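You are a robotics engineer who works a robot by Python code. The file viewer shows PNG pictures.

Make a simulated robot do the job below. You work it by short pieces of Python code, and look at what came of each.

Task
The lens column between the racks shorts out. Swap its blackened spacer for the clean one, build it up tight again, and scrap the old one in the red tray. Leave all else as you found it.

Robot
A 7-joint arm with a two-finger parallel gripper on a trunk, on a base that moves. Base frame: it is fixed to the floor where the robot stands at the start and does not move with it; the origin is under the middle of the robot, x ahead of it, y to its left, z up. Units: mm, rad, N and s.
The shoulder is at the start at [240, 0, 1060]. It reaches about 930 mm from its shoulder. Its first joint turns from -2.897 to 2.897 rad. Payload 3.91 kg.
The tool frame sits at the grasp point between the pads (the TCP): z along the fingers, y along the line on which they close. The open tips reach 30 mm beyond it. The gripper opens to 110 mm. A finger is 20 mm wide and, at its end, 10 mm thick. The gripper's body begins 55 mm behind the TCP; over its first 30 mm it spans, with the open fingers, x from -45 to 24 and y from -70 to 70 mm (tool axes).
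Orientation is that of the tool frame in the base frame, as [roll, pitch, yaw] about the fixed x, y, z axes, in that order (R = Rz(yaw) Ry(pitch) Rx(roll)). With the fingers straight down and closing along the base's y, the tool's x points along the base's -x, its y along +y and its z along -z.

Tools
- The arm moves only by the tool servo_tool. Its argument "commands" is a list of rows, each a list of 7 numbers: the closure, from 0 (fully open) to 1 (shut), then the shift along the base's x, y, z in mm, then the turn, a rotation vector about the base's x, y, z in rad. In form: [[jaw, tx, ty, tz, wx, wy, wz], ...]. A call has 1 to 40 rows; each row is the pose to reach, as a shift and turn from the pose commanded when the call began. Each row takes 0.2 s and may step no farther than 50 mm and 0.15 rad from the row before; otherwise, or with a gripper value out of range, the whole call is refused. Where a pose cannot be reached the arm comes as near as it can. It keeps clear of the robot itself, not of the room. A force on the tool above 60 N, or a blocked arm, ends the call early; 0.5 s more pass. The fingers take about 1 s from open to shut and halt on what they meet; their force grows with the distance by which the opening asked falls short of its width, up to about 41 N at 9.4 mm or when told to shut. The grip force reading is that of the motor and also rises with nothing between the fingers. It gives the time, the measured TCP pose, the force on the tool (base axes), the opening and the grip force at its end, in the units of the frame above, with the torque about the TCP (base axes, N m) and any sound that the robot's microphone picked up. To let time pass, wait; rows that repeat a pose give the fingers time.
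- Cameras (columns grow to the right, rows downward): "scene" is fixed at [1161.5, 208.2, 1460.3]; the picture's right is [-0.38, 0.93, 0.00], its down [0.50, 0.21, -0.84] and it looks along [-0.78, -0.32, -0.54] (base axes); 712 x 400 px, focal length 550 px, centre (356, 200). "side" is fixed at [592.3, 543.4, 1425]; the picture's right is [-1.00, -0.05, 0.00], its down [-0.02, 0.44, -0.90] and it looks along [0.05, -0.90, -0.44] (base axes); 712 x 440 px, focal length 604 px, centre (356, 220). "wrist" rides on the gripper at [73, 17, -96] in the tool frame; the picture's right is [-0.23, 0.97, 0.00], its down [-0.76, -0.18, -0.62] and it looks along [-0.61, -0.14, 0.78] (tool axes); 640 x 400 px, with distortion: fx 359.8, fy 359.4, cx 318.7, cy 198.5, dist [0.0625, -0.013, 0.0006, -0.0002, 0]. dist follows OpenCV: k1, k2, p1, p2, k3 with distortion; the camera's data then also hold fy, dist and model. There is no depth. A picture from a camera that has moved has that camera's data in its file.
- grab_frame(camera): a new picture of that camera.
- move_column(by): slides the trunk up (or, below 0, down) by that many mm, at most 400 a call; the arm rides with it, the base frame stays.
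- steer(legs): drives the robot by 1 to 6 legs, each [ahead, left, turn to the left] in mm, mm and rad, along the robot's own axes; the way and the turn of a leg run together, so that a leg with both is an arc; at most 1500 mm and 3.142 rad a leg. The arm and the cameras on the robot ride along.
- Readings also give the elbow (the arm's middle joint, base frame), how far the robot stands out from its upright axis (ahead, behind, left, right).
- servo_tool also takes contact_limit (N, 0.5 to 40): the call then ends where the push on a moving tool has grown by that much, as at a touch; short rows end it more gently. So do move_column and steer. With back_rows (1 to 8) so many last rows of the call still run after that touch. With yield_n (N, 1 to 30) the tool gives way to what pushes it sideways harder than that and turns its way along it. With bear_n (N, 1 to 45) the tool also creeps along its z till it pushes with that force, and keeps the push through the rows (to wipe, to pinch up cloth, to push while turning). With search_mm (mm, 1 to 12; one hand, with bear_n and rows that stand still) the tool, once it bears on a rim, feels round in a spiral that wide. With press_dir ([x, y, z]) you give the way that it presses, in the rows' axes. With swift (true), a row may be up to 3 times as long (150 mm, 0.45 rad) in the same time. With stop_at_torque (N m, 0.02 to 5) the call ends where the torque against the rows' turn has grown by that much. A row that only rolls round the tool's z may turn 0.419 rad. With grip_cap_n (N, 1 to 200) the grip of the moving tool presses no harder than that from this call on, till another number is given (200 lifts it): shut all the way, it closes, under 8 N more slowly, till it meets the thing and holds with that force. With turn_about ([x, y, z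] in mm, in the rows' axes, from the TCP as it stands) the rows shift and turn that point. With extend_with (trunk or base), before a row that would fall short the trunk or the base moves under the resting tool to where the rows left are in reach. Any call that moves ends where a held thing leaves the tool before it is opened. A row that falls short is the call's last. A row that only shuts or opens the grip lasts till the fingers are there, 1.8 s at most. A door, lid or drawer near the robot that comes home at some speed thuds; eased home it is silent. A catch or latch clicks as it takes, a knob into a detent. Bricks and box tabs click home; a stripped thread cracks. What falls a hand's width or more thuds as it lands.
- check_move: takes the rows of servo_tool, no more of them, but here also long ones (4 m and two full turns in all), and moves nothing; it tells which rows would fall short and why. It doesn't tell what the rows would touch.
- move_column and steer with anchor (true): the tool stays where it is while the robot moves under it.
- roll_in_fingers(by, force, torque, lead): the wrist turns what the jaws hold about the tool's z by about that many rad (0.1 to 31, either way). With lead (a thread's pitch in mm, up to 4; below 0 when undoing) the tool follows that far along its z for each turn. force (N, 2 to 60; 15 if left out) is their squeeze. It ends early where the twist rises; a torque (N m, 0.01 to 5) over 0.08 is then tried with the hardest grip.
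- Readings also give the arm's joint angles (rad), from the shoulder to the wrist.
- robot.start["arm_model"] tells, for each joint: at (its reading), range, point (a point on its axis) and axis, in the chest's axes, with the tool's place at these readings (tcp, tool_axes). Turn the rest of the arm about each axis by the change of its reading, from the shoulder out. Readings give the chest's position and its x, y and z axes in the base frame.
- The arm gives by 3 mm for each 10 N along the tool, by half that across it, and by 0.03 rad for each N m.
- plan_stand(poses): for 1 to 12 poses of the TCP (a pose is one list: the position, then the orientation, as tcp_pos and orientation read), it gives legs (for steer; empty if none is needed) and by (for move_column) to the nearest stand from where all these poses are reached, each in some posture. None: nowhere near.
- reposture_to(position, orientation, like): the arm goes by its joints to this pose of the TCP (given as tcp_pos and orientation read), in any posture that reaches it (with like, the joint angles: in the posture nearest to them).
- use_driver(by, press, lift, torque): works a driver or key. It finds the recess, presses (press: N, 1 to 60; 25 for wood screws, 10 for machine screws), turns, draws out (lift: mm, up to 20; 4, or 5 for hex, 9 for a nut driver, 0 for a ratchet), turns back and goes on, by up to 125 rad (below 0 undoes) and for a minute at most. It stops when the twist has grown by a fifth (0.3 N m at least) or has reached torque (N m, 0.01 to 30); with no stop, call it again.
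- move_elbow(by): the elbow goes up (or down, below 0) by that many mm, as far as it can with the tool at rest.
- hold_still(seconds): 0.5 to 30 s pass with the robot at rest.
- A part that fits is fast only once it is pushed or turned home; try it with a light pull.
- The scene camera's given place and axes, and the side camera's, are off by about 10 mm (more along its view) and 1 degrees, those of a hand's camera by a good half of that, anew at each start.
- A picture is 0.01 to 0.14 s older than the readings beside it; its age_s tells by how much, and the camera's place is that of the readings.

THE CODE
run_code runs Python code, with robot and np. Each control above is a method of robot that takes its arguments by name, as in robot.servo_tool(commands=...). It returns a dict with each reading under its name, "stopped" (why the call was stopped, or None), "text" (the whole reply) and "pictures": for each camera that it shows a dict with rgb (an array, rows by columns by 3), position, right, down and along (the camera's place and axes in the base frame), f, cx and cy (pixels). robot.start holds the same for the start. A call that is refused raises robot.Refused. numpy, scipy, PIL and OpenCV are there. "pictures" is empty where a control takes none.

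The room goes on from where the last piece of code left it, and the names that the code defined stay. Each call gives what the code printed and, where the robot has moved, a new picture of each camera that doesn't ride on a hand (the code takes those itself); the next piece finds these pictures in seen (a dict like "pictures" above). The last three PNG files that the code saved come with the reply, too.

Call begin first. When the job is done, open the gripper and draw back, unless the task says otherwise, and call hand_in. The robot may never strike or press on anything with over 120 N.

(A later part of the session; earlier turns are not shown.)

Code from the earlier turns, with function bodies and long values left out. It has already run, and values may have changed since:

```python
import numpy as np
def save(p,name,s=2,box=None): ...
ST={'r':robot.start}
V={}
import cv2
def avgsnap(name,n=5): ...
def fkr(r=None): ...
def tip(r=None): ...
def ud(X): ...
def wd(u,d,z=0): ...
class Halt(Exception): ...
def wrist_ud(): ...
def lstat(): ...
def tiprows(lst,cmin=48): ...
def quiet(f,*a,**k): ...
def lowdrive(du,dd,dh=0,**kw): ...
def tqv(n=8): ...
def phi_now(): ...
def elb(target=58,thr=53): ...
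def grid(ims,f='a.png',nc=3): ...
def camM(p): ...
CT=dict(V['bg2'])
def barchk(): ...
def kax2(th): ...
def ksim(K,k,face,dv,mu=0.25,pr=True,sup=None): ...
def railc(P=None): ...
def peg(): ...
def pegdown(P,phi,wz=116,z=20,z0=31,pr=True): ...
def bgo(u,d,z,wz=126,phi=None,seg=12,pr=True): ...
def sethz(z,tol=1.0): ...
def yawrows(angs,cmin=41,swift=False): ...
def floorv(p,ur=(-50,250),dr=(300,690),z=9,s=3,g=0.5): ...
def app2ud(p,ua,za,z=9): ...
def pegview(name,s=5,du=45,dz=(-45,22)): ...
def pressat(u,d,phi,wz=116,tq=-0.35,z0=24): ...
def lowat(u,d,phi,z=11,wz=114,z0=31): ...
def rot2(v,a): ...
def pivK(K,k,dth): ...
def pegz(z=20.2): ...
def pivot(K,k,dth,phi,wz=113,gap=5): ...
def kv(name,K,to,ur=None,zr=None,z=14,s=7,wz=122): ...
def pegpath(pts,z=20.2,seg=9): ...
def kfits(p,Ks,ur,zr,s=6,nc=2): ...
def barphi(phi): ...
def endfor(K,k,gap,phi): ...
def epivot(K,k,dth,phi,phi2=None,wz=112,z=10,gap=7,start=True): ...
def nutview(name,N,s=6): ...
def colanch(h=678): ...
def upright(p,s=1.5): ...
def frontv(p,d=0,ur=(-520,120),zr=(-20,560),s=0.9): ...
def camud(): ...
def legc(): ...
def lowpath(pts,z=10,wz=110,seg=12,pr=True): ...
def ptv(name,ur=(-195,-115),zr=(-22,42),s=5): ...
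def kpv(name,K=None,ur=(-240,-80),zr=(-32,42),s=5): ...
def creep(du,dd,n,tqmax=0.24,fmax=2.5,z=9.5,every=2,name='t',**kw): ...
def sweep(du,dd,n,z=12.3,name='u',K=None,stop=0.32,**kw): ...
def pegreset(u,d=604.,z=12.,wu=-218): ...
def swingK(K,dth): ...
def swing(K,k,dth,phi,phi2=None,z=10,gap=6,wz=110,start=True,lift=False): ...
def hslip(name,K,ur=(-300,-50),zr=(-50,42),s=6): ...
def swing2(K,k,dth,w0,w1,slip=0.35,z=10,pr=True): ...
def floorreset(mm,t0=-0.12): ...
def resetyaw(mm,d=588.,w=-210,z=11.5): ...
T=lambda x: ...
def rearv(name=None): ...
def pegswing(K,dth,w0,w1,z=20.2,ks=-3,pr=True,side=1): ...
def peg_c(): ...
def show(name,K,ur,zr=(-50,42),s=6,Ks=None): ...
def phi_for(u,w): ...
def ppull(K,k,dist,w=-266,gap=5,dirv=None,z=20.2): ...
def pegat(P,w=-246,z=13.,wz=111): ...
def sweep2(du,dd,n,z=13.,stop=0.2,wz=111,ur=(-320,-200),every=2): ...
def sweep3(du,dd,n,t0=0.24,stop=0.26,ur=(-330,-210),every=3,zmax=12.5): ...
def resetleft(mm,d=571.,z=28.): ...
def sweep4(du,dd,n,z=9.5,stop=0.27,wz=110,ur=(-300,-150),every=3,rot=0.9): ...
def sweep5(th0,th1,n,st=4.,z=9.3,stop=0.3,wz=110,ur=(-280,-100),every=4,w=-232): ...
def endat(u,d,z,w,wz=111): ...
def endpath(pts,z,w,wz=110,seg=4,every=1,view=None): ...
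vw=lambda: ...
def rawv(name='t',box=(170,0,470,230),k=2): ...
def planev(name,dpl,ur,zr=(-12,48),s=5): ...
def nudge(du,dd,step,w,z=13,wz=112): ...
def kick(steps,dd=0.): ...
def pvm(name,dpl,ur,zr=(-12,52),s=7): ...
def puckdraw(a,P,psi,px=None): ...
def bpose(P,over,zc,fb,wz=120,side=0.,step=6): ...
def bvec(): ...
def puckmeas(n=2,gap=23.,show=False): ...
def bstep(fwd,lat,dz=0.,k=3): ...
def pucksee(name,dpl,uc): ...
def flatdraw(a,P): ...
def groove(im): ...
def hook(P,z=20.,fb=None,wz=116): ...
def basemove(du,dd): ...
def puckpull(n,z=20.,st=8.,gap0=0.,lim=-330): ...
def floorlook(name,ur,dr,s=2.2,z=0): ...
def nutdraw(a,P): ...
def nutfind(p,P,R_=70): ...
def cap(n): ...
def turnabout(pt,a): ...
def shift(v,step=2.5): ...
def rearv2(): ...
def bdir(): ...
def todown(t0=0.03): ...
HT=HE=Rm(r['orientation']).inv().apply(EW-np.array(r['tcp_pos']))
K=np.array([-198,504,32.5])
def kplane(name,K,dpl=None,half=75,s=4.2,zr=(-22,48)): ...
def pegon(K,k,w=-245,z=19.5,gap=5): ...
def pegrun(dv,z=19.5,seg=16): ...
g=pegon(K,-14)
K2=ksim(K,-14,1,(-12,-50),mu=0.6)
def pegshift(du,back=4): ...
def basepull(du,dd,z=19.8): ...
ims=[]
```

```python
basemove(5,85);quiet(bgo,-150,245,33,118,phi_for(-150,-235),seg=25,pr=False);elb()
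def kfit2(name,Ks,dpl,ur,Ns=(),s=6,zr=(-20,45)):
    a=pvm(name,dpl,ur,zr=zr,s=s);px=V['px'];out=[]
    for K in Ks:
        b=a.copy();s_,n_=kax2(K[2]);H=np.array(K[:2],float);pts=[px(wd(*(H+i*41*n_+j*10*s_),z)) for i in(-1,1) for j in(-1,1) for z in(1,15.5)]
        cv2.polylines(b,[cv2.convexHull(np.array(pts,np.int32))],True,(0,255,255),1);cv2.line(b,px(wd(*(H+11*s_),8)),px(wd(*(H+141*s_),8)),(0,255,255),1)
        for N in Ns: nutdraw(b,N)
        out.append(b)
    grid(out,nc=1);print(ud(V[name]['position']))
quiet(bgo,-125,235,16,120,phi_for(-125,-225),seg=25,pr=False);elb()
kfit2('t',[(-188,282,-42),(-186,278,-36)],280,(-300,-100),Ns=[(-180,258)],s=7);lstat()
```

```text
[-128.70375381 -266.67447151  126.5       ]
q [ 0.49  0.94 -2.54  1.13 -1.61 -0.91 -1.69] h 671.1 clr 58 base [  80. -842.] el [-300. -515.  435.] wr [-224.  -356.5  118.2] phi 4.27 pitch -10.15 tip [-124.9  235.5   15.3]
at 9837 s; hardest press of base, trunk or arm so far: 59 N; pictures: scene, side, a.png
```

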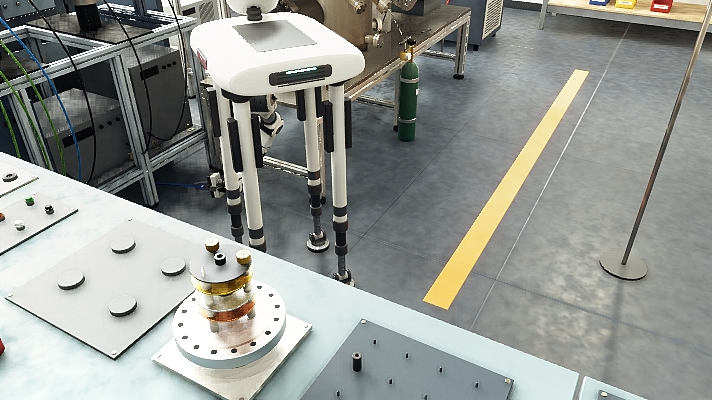

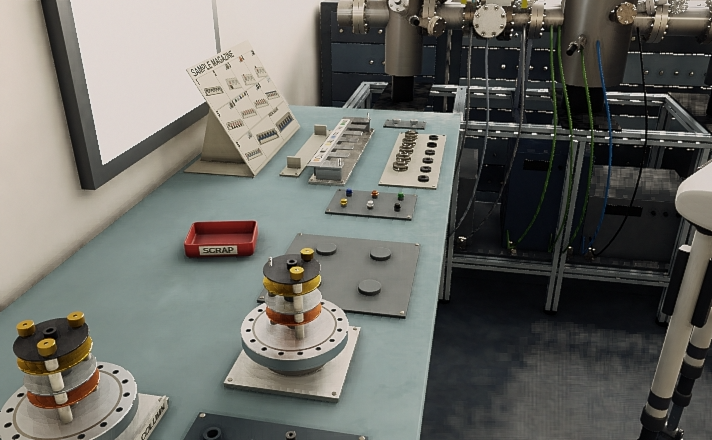

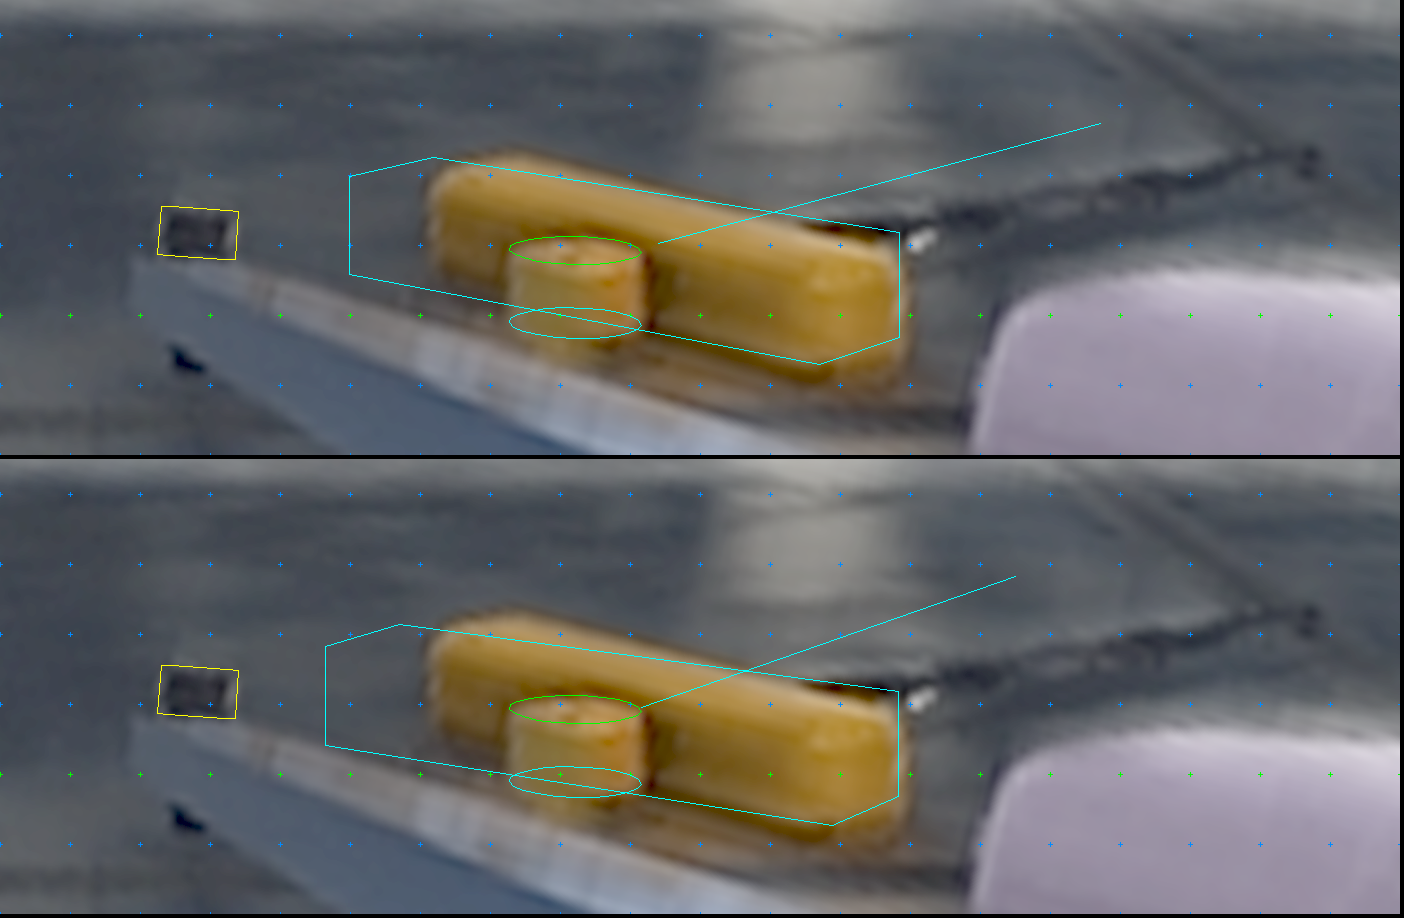

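```python
K=np.array([-195,280,-54.]);k=30;s,n=kax2(K[2]);g=pegon(K,k,w=-238,z=20.2);pegrun(g,z=20.2)
C,K2=pivK(K,k,56);P=K[:2]+k*n+14*s;pts=[C+rot2(P-C,56*i/4) for i in range(5)]
for a_,b_ in zip(pts[:-1],pts[1:]): pegrun(b_-a_,z=20.2,seg=20)
print(K2);grid([kplane('t',K2,s=7,zr=(-25,48))],nc=1);lstat();print(ud(V['t']['position']))
```

```text
end z 19.6 [ 0.262 -0.03  -0.412] peg [-196.9  318.    21.5]
19.6 peg [-191.3  315.4   21.7] [ 0.249  0.01  -0.294]
19.0 peg [-176.   305.1   20.2] [ 0.237 -0.02   0.056]
22.1 peg [-166.2  293.2   23.3] [0.218 0.    0.606]
22.3 peg [-158.8  278.3   23.4] [ 0.249 -0.04   0.141]
20.6 peg [-153.   263.3   22.9] [0.258 0.    0.104]
[-181.89073763  246.69635661    2.        ]
q [ 0.36  0.91 -2.5   1.03 -1.45 -0.95 -1.72] h 668.2 clr 53 base [  80. -842.] el [-273. -488.  425.] wr [-202.  -325.4  110.1] phi -0.54 pitch -8.86 tip [-153.   274.9   20.9]
[-113.72921617 -227.73755815  120.4       ]
at 9874 s; hardest press of base, trunk or arm so far: 59 N; pictures: scene, side, a.png
```

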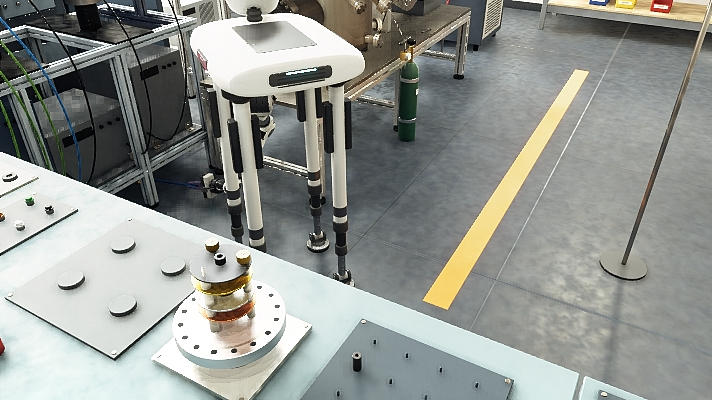

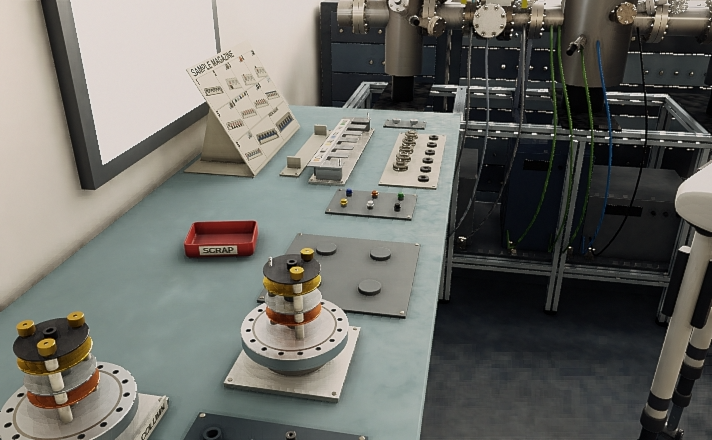

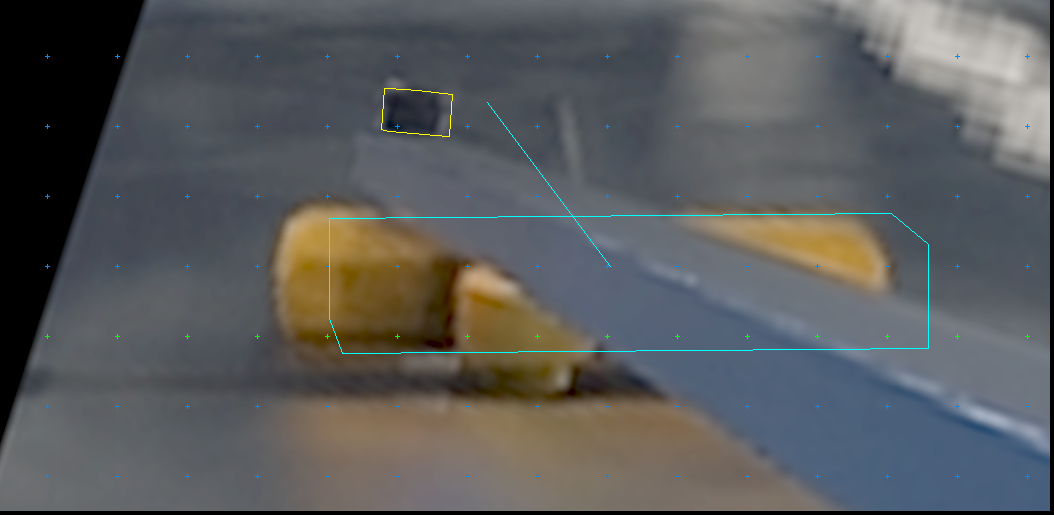

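```python
import time, inspect
print(peg(),tqv(1))
pegshift(-20)
print(peg(),tqv(1),ud(tip()))
a=kplane('t',None);save(a,'k.png') if False else None
import PIL.Image as I
I.fromarray(a).save('k.png')
```

```text
[-153.16108365  263.09364812   22.70666292] [ 0.195 -0.03   0.913]
[-173.40559754  262.73548247   22.38928951] [ 0.251 -0.01   0.048] [-173.25989452  274.7849116    20.72991274]
at 9878 s; hardest press of base, trunk or arm so far: 59 N; pictures: scene, side, k.png
```

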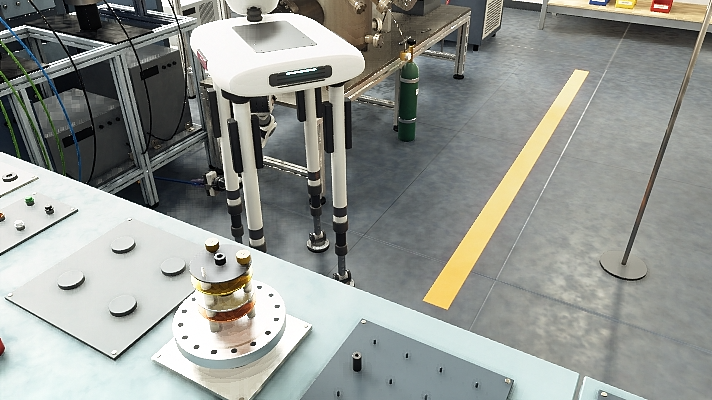

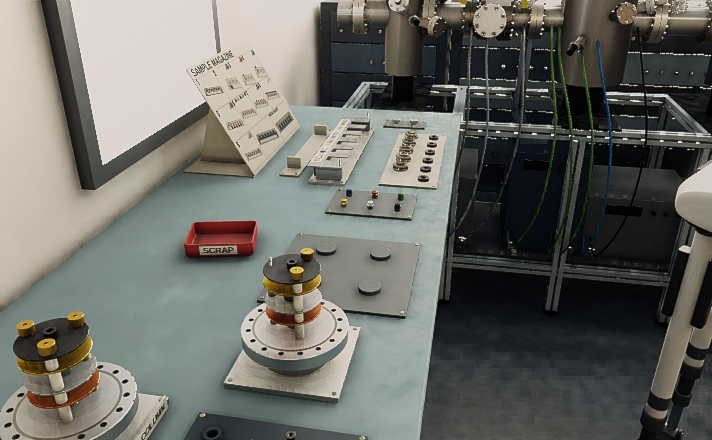

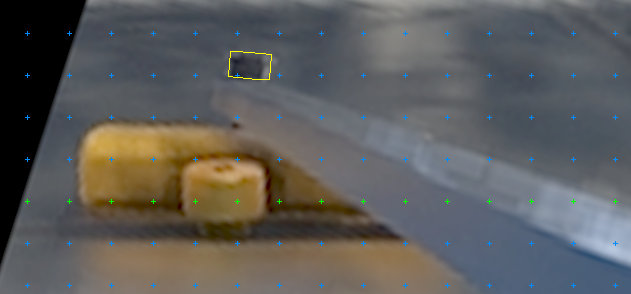

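```python
basepull(0,-55,19.6)
a=kplane('t',None);I.fromarray(a).save('k.png');print(ud(base()[:2]) if 'base' in globals() and callable(base) else '',lstat())
```

```text
end z 19.8 [0.218 0.01  1.354] peg [-173.3  263.7   21.8]
z 18.5 peg [-170.5  207.5   20.5] [ 0.212 -0.03   0.342]
q [ 0.43  0.9  -2.44  1.02 -1.56 -0.89 -1.69] h 668.4 clr 50 base [  80. -896.] el [-282. -557.  423.] wr [-218.8 -380.3  112.7] phi -0.67 pitch -9.27 tip [-171.1  219.5   19.3]
 None
at 9883 s; hardest press of base, trunk or arm so far: 59 N; pictures: scene, side, k.png
```

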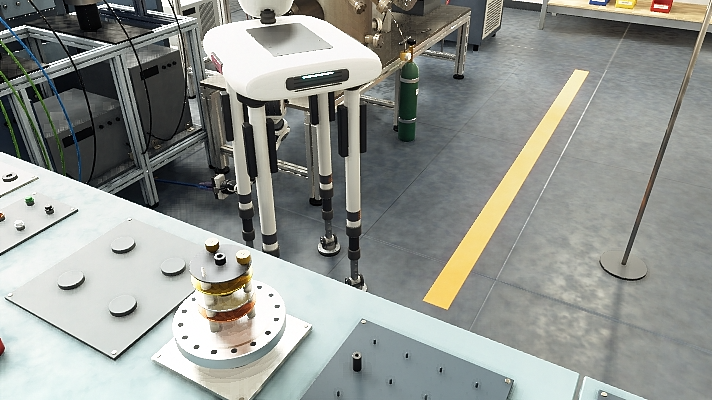

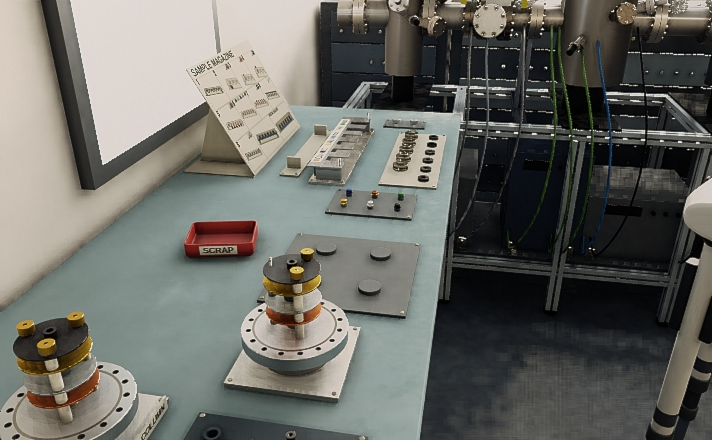

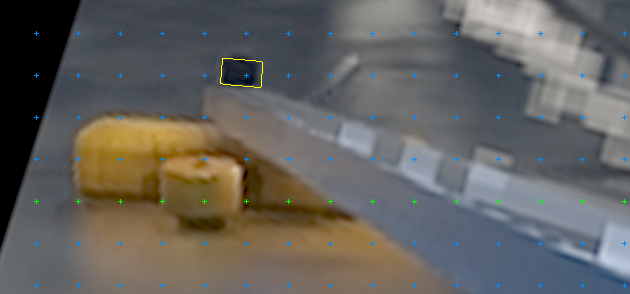

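```python
ims=[kplane('t',np.array([-171,194,th]),s=3.5) for th in(-6,-12,-18)]
I.fromarray(np.vstack(ims)).save('k.png')
```

```text
at 9883 s; hardest press of base, trunk or arm so far: 59 N; pictures: k.png
```

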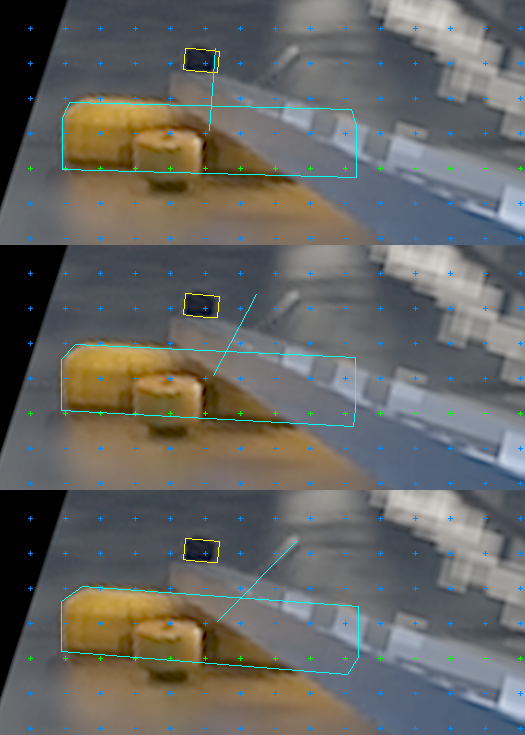

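```python
K=np.array([-171,194,-18.])
for k in(4,8,12,16,20):
    print(k,end=' ');ksim(K,k,1,(0,-45))
s,n=kax2(K[2]);print((peg()[:2]-K[:2])@n,(peg()[:2]-K[:2])@s)
```

```text
4 H [-173.   149.4] th -4.3 tip [-183.6  290. ] k 2.5
8 H [-180.8  155.9] th 28.8 tip [-112.8  279.4] k 7.1
12 H [-181.2  160.6] th 33.6 tip [-103.2  278. ] k 11.4
16 H [-179.8  162.7] th 31.0 tip [-107.   283.5] k 14.5
20 H [-178.5  164.4] th 28.1 tip [-112.2  288.8] k 17.6
3.992275656052955 13.115441334229672
at 9883 s; hardest press of base, trunk or arm so far: 59 N; pictures: none, as the robot has not moved
```

```python
pegshift(3,back=3)
basepull(0,-45,19.6)
ims=[kplane('t',np.array([peg()[0]-5,peg()[1]-14,th]),s=3.5) for th in(-12,0)]
I.fromarray(np.vstack(ims)).save('k.png')
```

```text
end z 19.0 [ 0.241 -0.02   0.294] peg [-167.1  208.4   20.9]
z 19.4 peg [-168.7  163.    21.3] [0.202 0.    0.282]
at 9889 s; hardest press of base, trunk or arm so far: 59 N; pictures: scene, side, k.png
```

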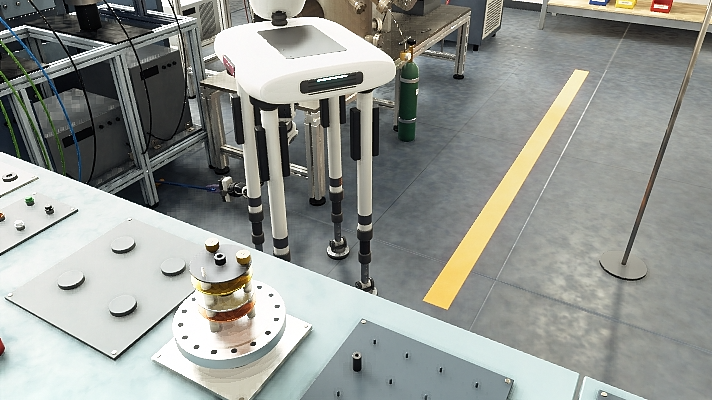

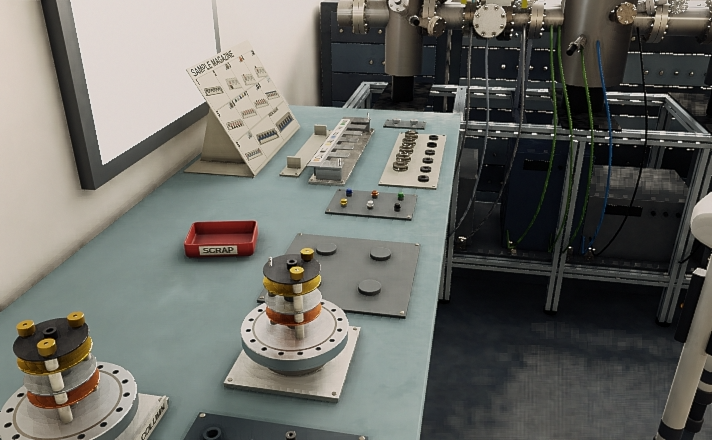

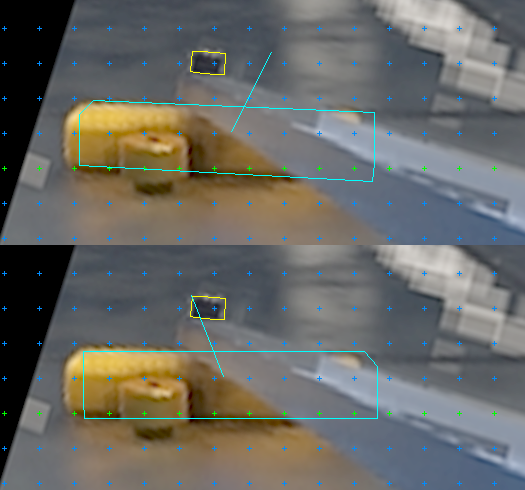

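```python
pg=peg()
a=pvm('t',pg[1]-14,(pg[0]-110,pg[0]+70),zr=(-20,60),s=5)
a=np.clip((a.astype(float)-40)*1.8,0,255).astype(np.uint8)
I.fromarray(a).save('k.png')
```

```text
at 9889 s; hardest press of base, trunk or arm so far: 59 N; pictures: k.png
```

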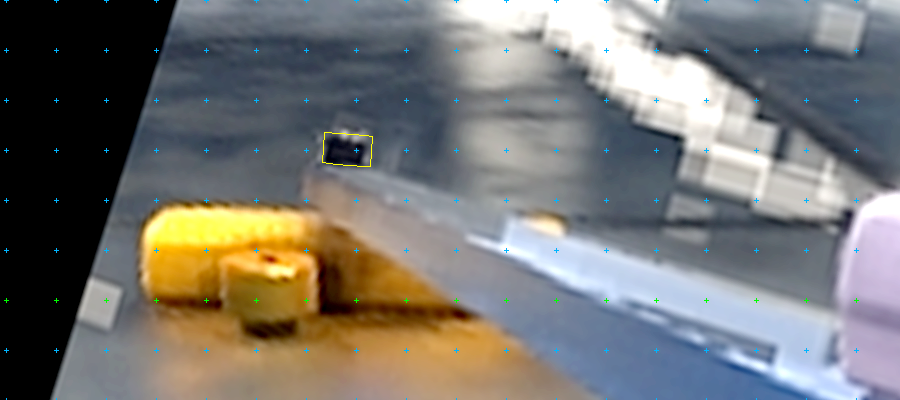

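```python
def kv(s=4):
    pg=peg();a=pvm('t',pg[1]-14,(pg[0]-90,pg[0]+70),zr=(-18,45),s=s)
    return np.clip((a.astype(float)-40)*1.6,0,255).astype(np.uint8)
pegshift(2.5,back=3)
basepull(0,-55,19.6)
I.fromarray(kv()).save('k.png')
```

```text
end z 19.6 [ 0.136  0.    -0.08 ] peg [-167.9  165.    21.4]
z 18.8 peg [-169.   109.1   20.7] [ 0.247 -0.03   0.19 ]
at 9895 s; hardest press of base, trunk or arm so far: 59 N; pictures: scene, side, k.png
```

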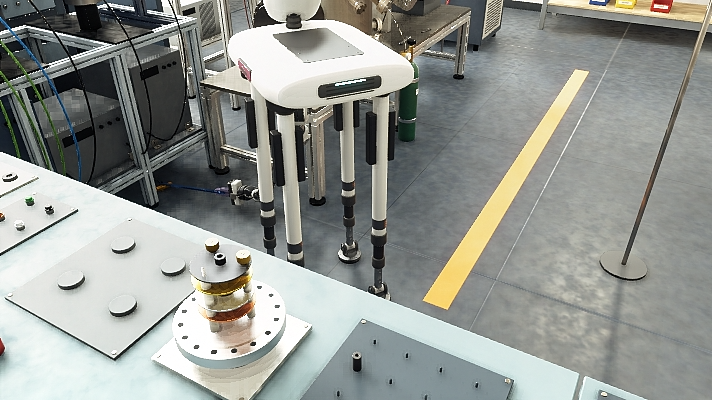

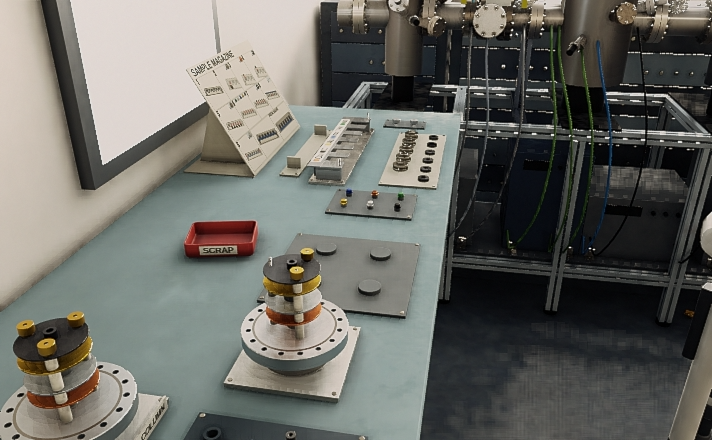

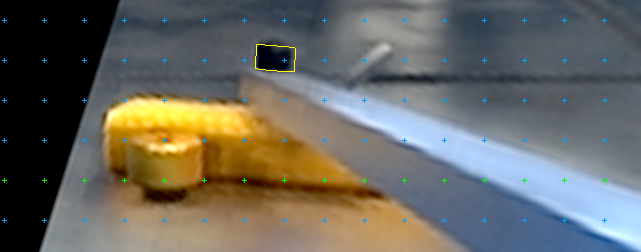

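```python
quiet(tiprows,[(0,3,1),(0,7,2),(5.5,7,2),(11,7,2),(11,7,1),(11,5,0.5),(11,3,0),(11,3,0)],cmin=41);elb()
basepull(0,-32,19.6)
I.fromarray(kv()).save('k.png')
```

```text
end z 20.0 [ 0.058 -0.07   0.6  ] peg [-155.8  110.7   21.7]
z 17.6 peg [-154.2   83.4   19.6] [ 0.23  -0.01   0.113]
at 9902 s; hardest press of base, trunk or arm so far: 59 N; pictures: scene, side, k.png
```

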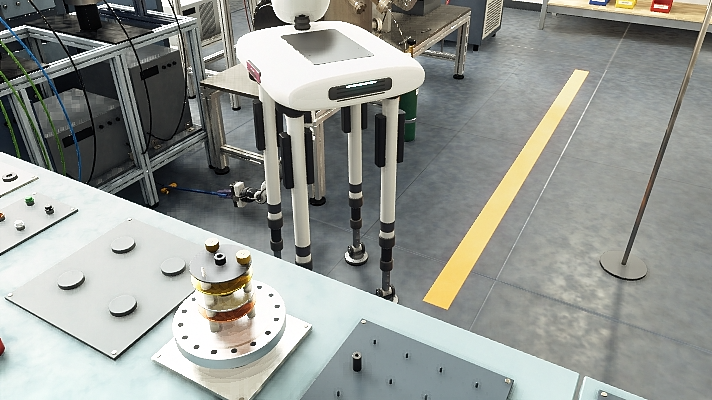

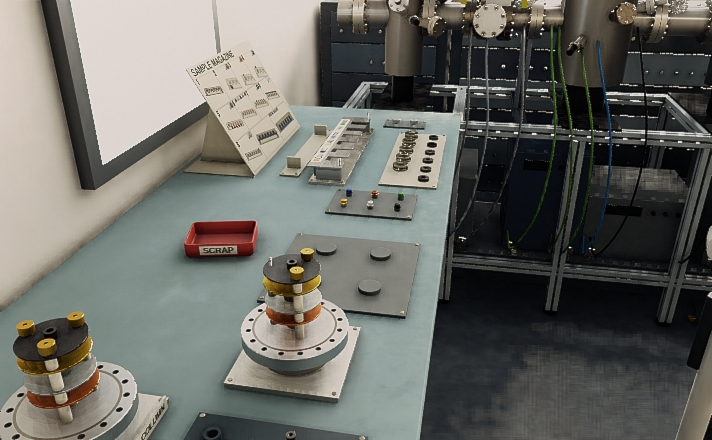

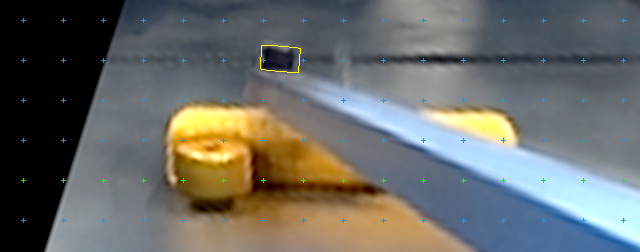

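```python
basepull(0,-22,19.3)
I.fromarray(kv()).save('k.png')
```

```text
end z 18.8 [ 0.249 -0.06   0.144] peg [-154.5   83.9   20.8]
z 20.2 peg [-150.    58.9   22.1] [-0.196 -0.13  -0.105]
at 9910 s; hardest press of base, trunk or arm so far: 59 N; pictures: scene, side, k.png
```

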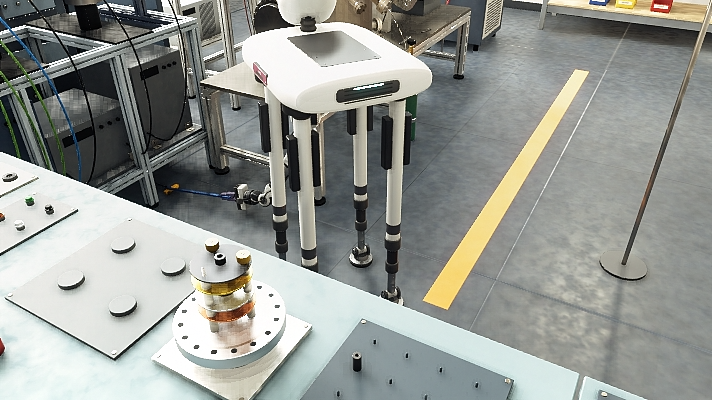

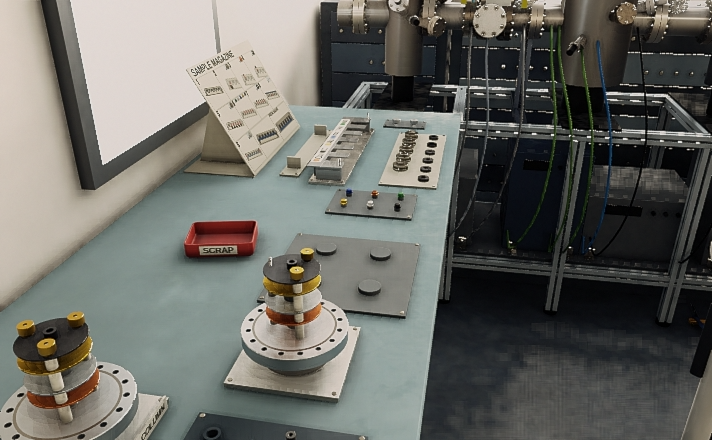

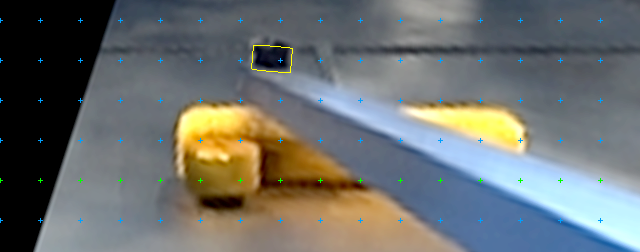

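```python
basepull(0,-45,20.0)
I.fromarray(kv()).save('k.png')
```

```text
end z 19.5 [-0.187 -0.15  -0.136] peg [-149.9   58.8   21.4]
z 19.0 peg [-150.1   17.3   20.9] [-0.299  0.13  -0.084]
at 9915 s; hardest press of base, trunk or arm so far: 59 N; pictures: scene, side, k.png
```

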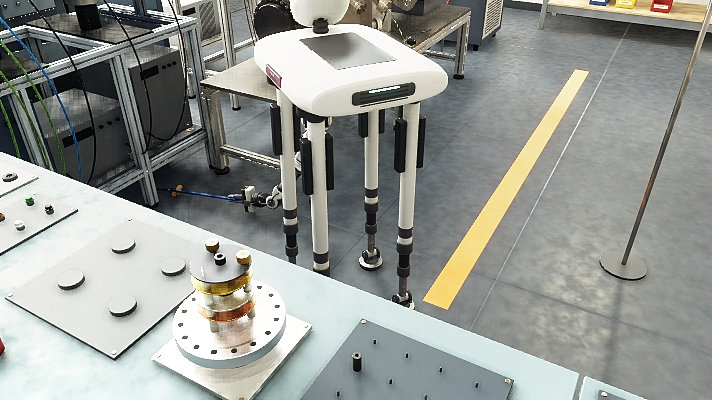

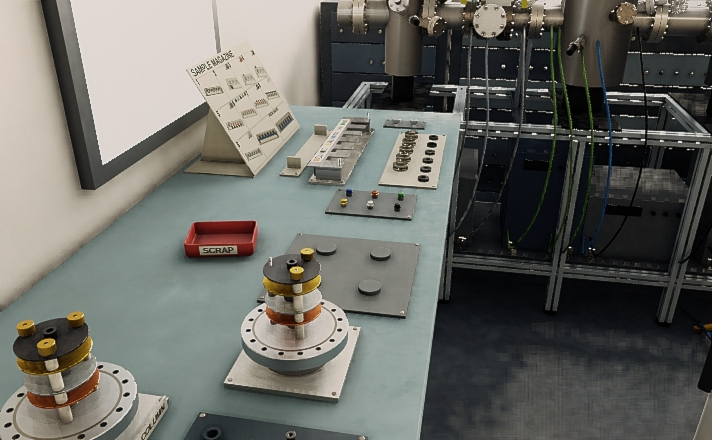

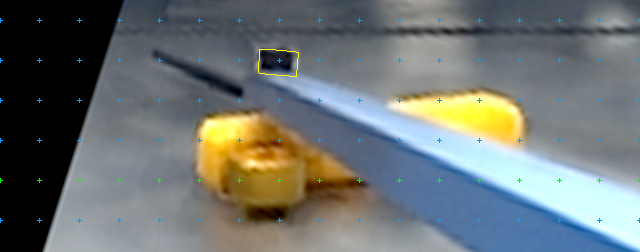

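```python
def pegslide(th,dk,back=4):
    s,n=kax2(th);b=back*s;m=dk*n
    quiet(tiprows,[(*(b/2),1),(*b,2),(*(b+m/2),2),(*(b+m),2),(*(b+m),1),(*(b/2+m),0.5),(*m,0),(*m,0)],cmin=41);elb()
pegslide(28,-13)
basepull(0,-50,19.8)
I.fromarray(kv()).save('k.png');lstat()
```

```text
q [ 0.31  0.88 -2.46  0.92 -1.5  -0.92 -1.64] h 676.6 clr 57 base [   81. -1098.] el [-261. -734.  426.] wr [-214.2 -563.7  109.5] phi -0.37 pitch -9.07 tip [-163.3   36.2   18. ]
end z 18.5 [-0.23  0.09  0.68] peg [-162.1   25.    20.7]
z 19.7 peg [-169.6  -26.8   21.6] [-0.218  0.17  -0.641]
q [ 0.4   0.82 -2.34  0.91 -1.68 -0.84 -1.63] h 677.9 clr 46 base [   78. -1148.] el [-262. -805.  414.] wr [-217.5 -615.1  111. ] phi -0.63 pitch -9.03 tip [-169.4  -14.9   19.7]
at 9926 s; hardest press of base, trunk or arm so far: 59 N; pictures: scene, side, k.png
```

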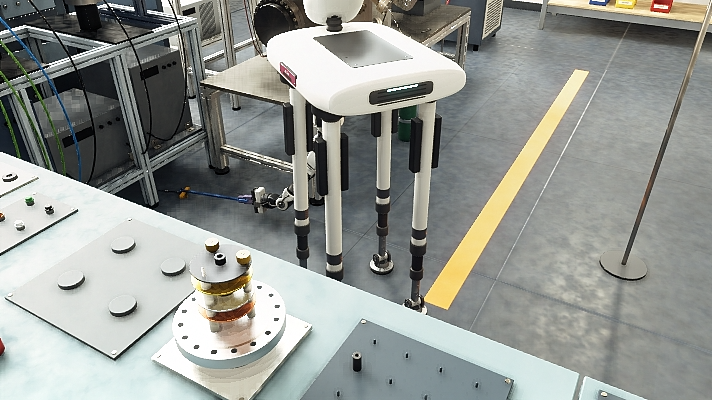

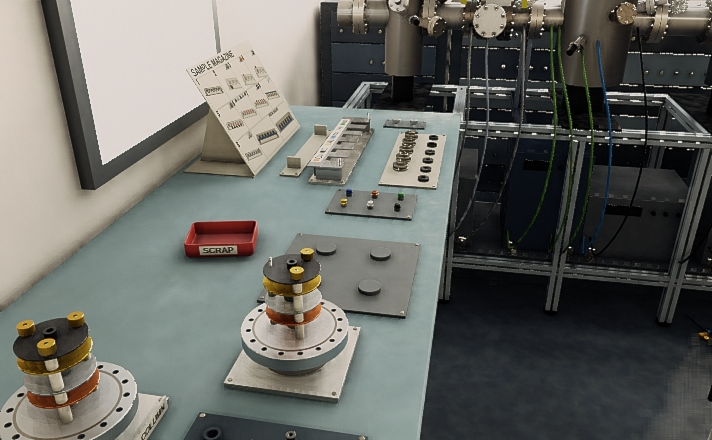

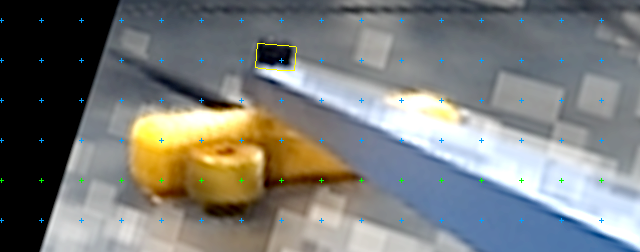

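```python
pegslide(28,-4)
basepull(0,-55,19.8)
I.fromarray(kv()).save('k.png')
```

```text
end z 20.2 [-0.102 -0.03   0.366] peg [-175.2  -24.6   22.2]
z 19.1 peg [-167.2  -77.4   21. ] [0.178 0.01  1.001]
at 9933 s; hardest press of base, trunk or arm so far: 59 N; pictures: scene, side, k.png
```

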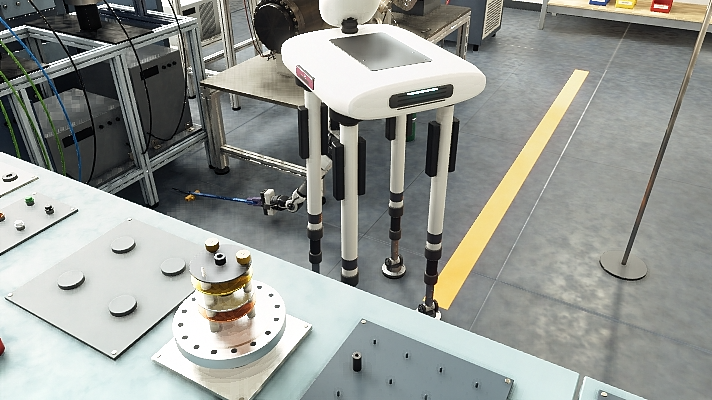

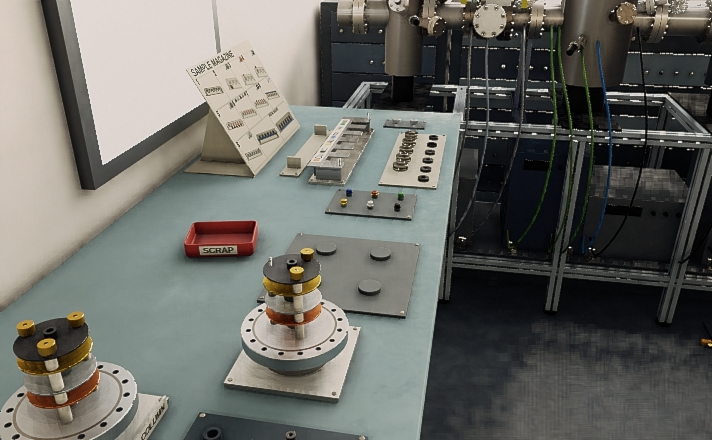

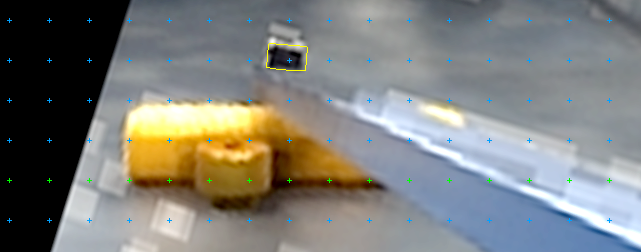

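```python
pegshift(2,back=2)
basepull(0,-60,19.5)
I.fromarray(kv()).save('k.png');lstat()
```

```text
end z 18.9 [0.227 0.01  0.234] peg [-164.9  -77.2   20.7]
z 20.3 peg [-160.8 -140.2   22.2] [ 0.221 -0.04   0.515]
q [ 0.35  0.86 -2.41  0.93 -1.57 -0.88 -1.65] h 675.8 clr 53 base [   80. -1262.] el [-264. -909.  421.] wr [-212.8 -727.9  112.9] phi -0.24 pitch -9.18 tip [-160.6 -128.3   20.2]
at 9942 s; hardest press of base, trunk or arm so far: 59 N; pictures: scene, side, k.png
```

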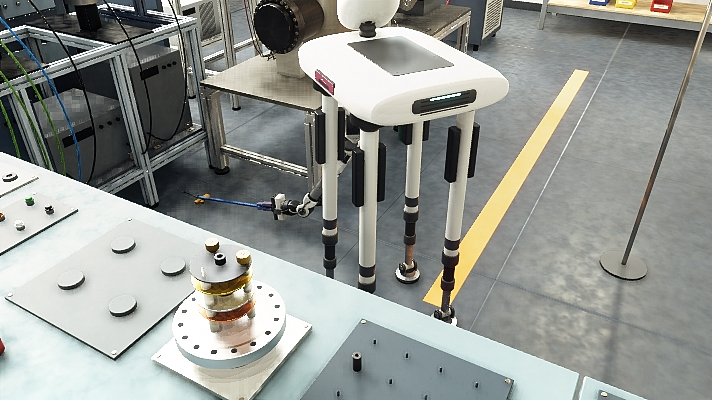

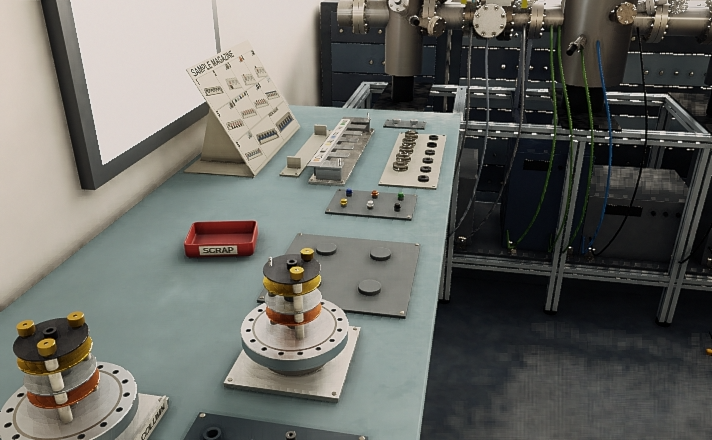

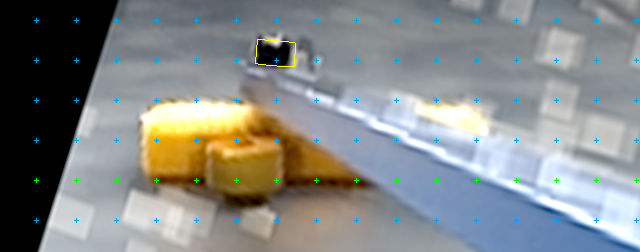

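```python
basepull(0,-65,19.5)
a=kv();pg=peg();print(pg)
I.fromarray(a).save('k.png')
```

```text
end z 20.2 [ 0.207 -0.03   1.267] peg [-160.8 -140.2   22.1]
z 19.5 peg [-158.7 -206.4   21.4] [ 0.107  0.01  -0.475]
[-158.54216673 -206.38332148   22.19643301]
at 9947 s; hardest press of base, trunk or arm so far: 59 N; pictures: scene, side, k.png
```

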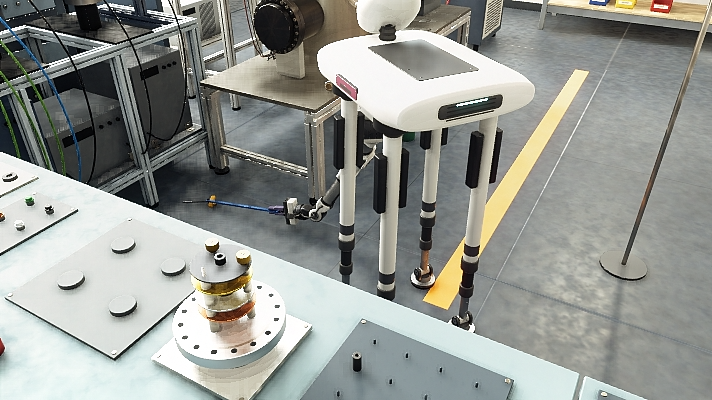

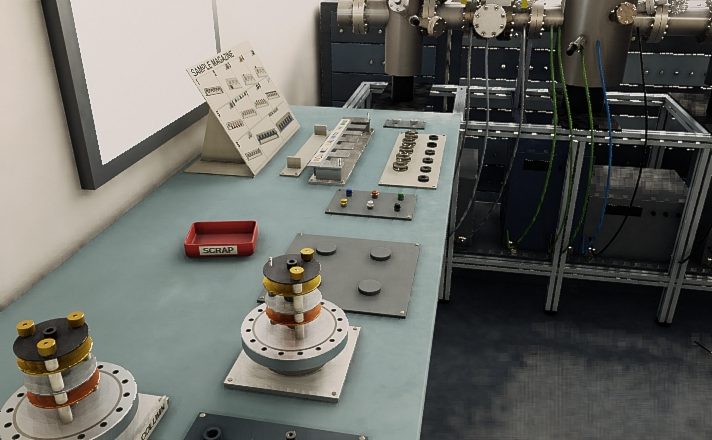

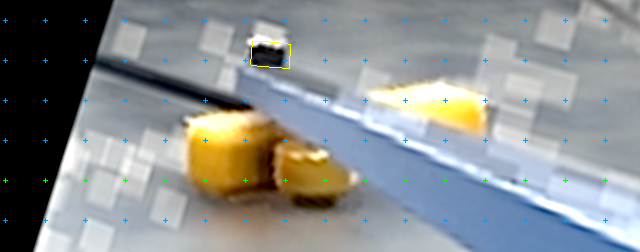

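```python
quiet(tiprows,[(0,2,2),(0,4,6),(0,4,14),(0,4,24),(0,4,34),(0,4,34)],cmin=41);elb()
lstat();print(bdir(),HT,HE)
```

```text
q [ 0.35  0.86 -2.4   0.93 -1.59 -0.94 -1.64] h 674.1 clr 53 base [   79. -1329.] el [-264. -973.  420.] wr [-212.  -793.2  112.2] phi 0.09 pitch -6.12 tip [-156.4 -189.8   52. ]
(np.float64(1.5470990934556048), np.float64(-5.898532435494706)) [-60.26435415  -0.53975091 400.94094605] [-60.26435415  -0.53975091 400.94094605]
at 9949 s; hardest press of base, trunk or arm so far: 59 N; pictures: scene, side
```

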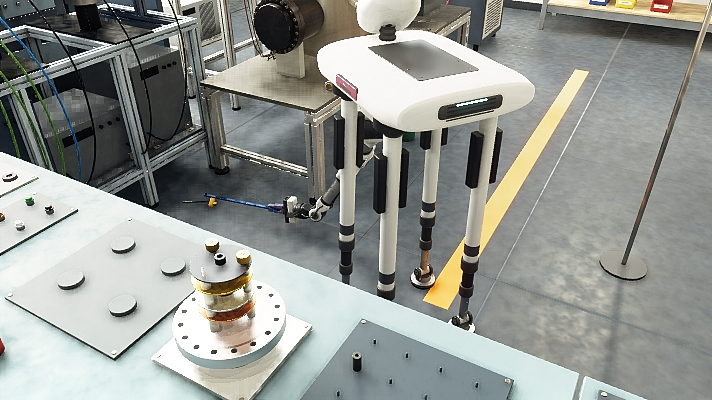

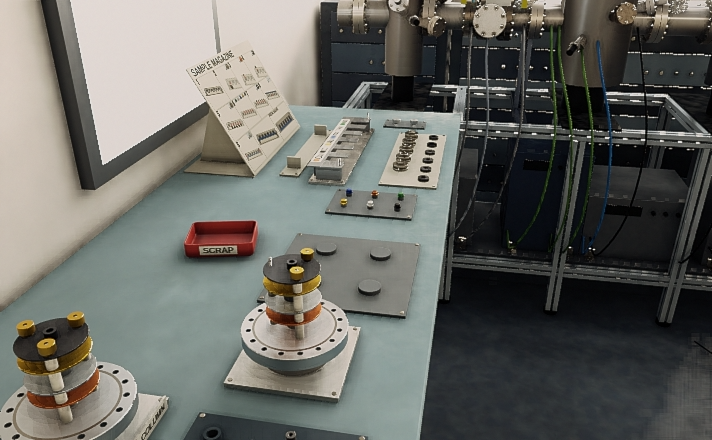

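```python
def wpose(fb,z,wz=118,W=None):
    W=wrist_ud()[:2] if W is None else np.array(W,float);f=np.radians(fb+3.8);E=W+606*np.array([np.sin(f),np.cos(f)])
    quiet(bgo,E[0],E[1],z,wz,phi_now()+fb-bdir()[0],seg=25,pr=False);elb()
def bmove(du,dd,seg=250):
    n=int(np.ceil(np.hypot(du,dd)/seg))
    for i in range(n):
        colanch(678) if ST['r']['chest position'][2]<664 else None
        elb(thr=52);quiet(lowdrive,du/n,dd/n,contact_limit=15);elb()
def wto(u,d):
    w=wrist_ud();bmove(u-w[0],d-w[1])
def puckv(P,s=2.0,name='t'):
    V[name]=p=avgsnap(name,3);M=camM(p)@camM(CT).T
    im=np.clip(255*(p['rgb']/255.)**0.6,0,255).astype('uint8');k=3;im=cv2.resize(im,None,fx=k,fy=k,interpolation=cv2.INTER_CUBIC)
    Kk=np.array([[p['f'],0,p['cx']],[0,p['fy'],p['cy']],[0,0,1]])
    def pj(X): return (cv2.projectPoints((np.array(X,float)-p['position'])@camM(p),np.zeros(3),np.zeros(3),Kk,np.array(p['dist']))[0].reshape(-1,2)+0.5)*k
    pts=pj([wd(P[0]+20*np.cos(t),P[1]+20*np.sin(t),z) for t in np.arange(0,6.28,0.3) for z in(6,20)]);c=pts.mean(0).astype(int)
    cv2.polylines(im,[cv2.convexHull(pts.astype(np.int32))],True,(0,255,255),1)
    e=pj([tip()])[0].astype(int);cv2.drawMarker(im,(int(e[0]),int(e[1])),(255,0,0),cv2.MARKER_CROSS,9,1)
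    im=cv2.copyMakeBorder(im,300,300,300,300,0);a=im[c[1]+300-200:c[1]+300+200,c[0]+300-130:c[0]+300+130]
    return np.array(I.fromarray(a).rotate(90,expand=True))
wpose(10,52);lstat()
wto(-273,-420);wto(-273,-170);lstat();print(ud(tip()),bdir(),railc(),legc())
PK=np.array([-41,357.])
I.fromarray(np.hstack([cv2.resize(puckv(PK),None,fx=1.5,fy=1.5)])).save('k.png'); I.fromarray(rawv()).save('k2.png')
```

```text
q [ 0.34  0.9  -2.45  0.97 -1.68 -0.93 -1.58] h 672.1 clr 58 base [   79. -1329.] el [-270. -967.  427.] wr [-208.8 -792.6  115.3] phi 8.43 pitch -6.55 tip [ -66.3 -204.2   50.4]
q [ 0.39  0.9  -2.41  1.02 -1.74 -0.89 -1.6 ] h 667.8 clr 54 base [  19. -713.] el [-336. -357.  424.] wr [-265.7 -175.5  119.1] phi 8.71 pitch -6.45 tip [-120.3  412.3   55.3]
[-120.31401435  412.34698827   55.31956566] (np.float64(10.403154861941076), np.float64(-6.600302115634621)) 185.14939841992768 146.6883152822091
at 9979 s; hardest press of base, trunk or arm so far: 59 N; pictures: scene, side, k.png, k2.png
```

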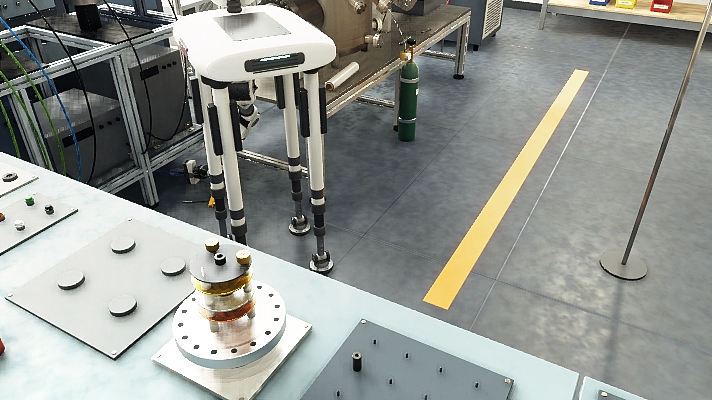

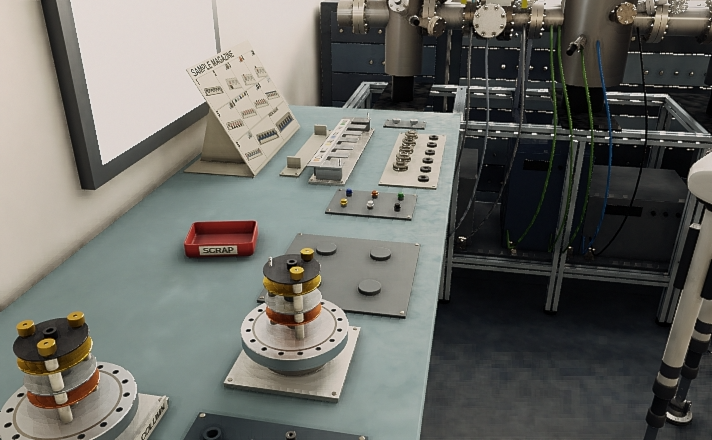

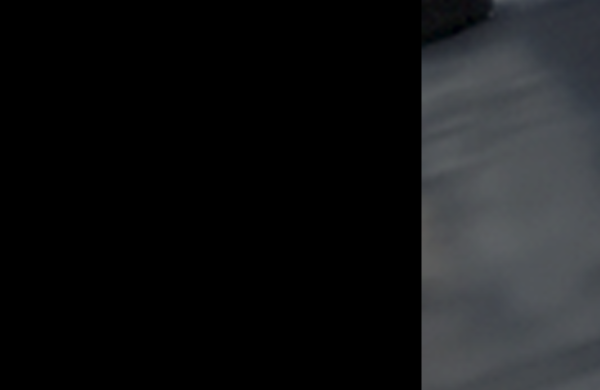

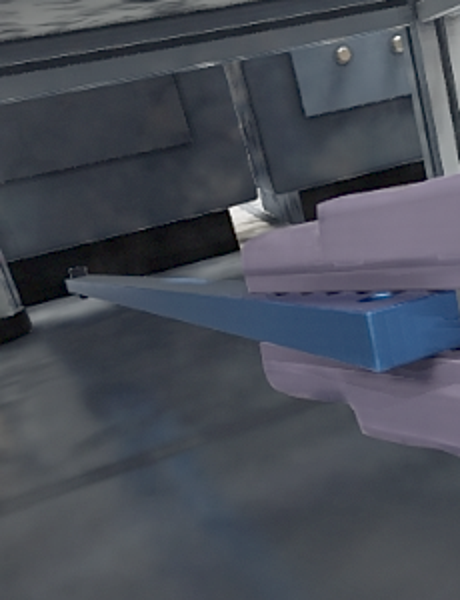

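```python
wpose(20,50,W=(-268,-172));lstat()
I.fromarray(np.hstack([cv2.resize(puckv(PK),None,fx=1.5,fy=1.5)])).save('k.png')
```

```text
q [ 0.39  0.89 -2.39  1.01 -1.99 -0.86 -1.46] h 667.0 clr 51 base [  19. -713.] el [-334. -360.  420.] wr [-266.8 -172.   118.1] phi 18.66 pitch -6.80 tip [-22.1 381.6  50.7]
at 9993 s; hardest press of base, trunk or arm so far: 59 N; pictures: scene, side, k.png
```

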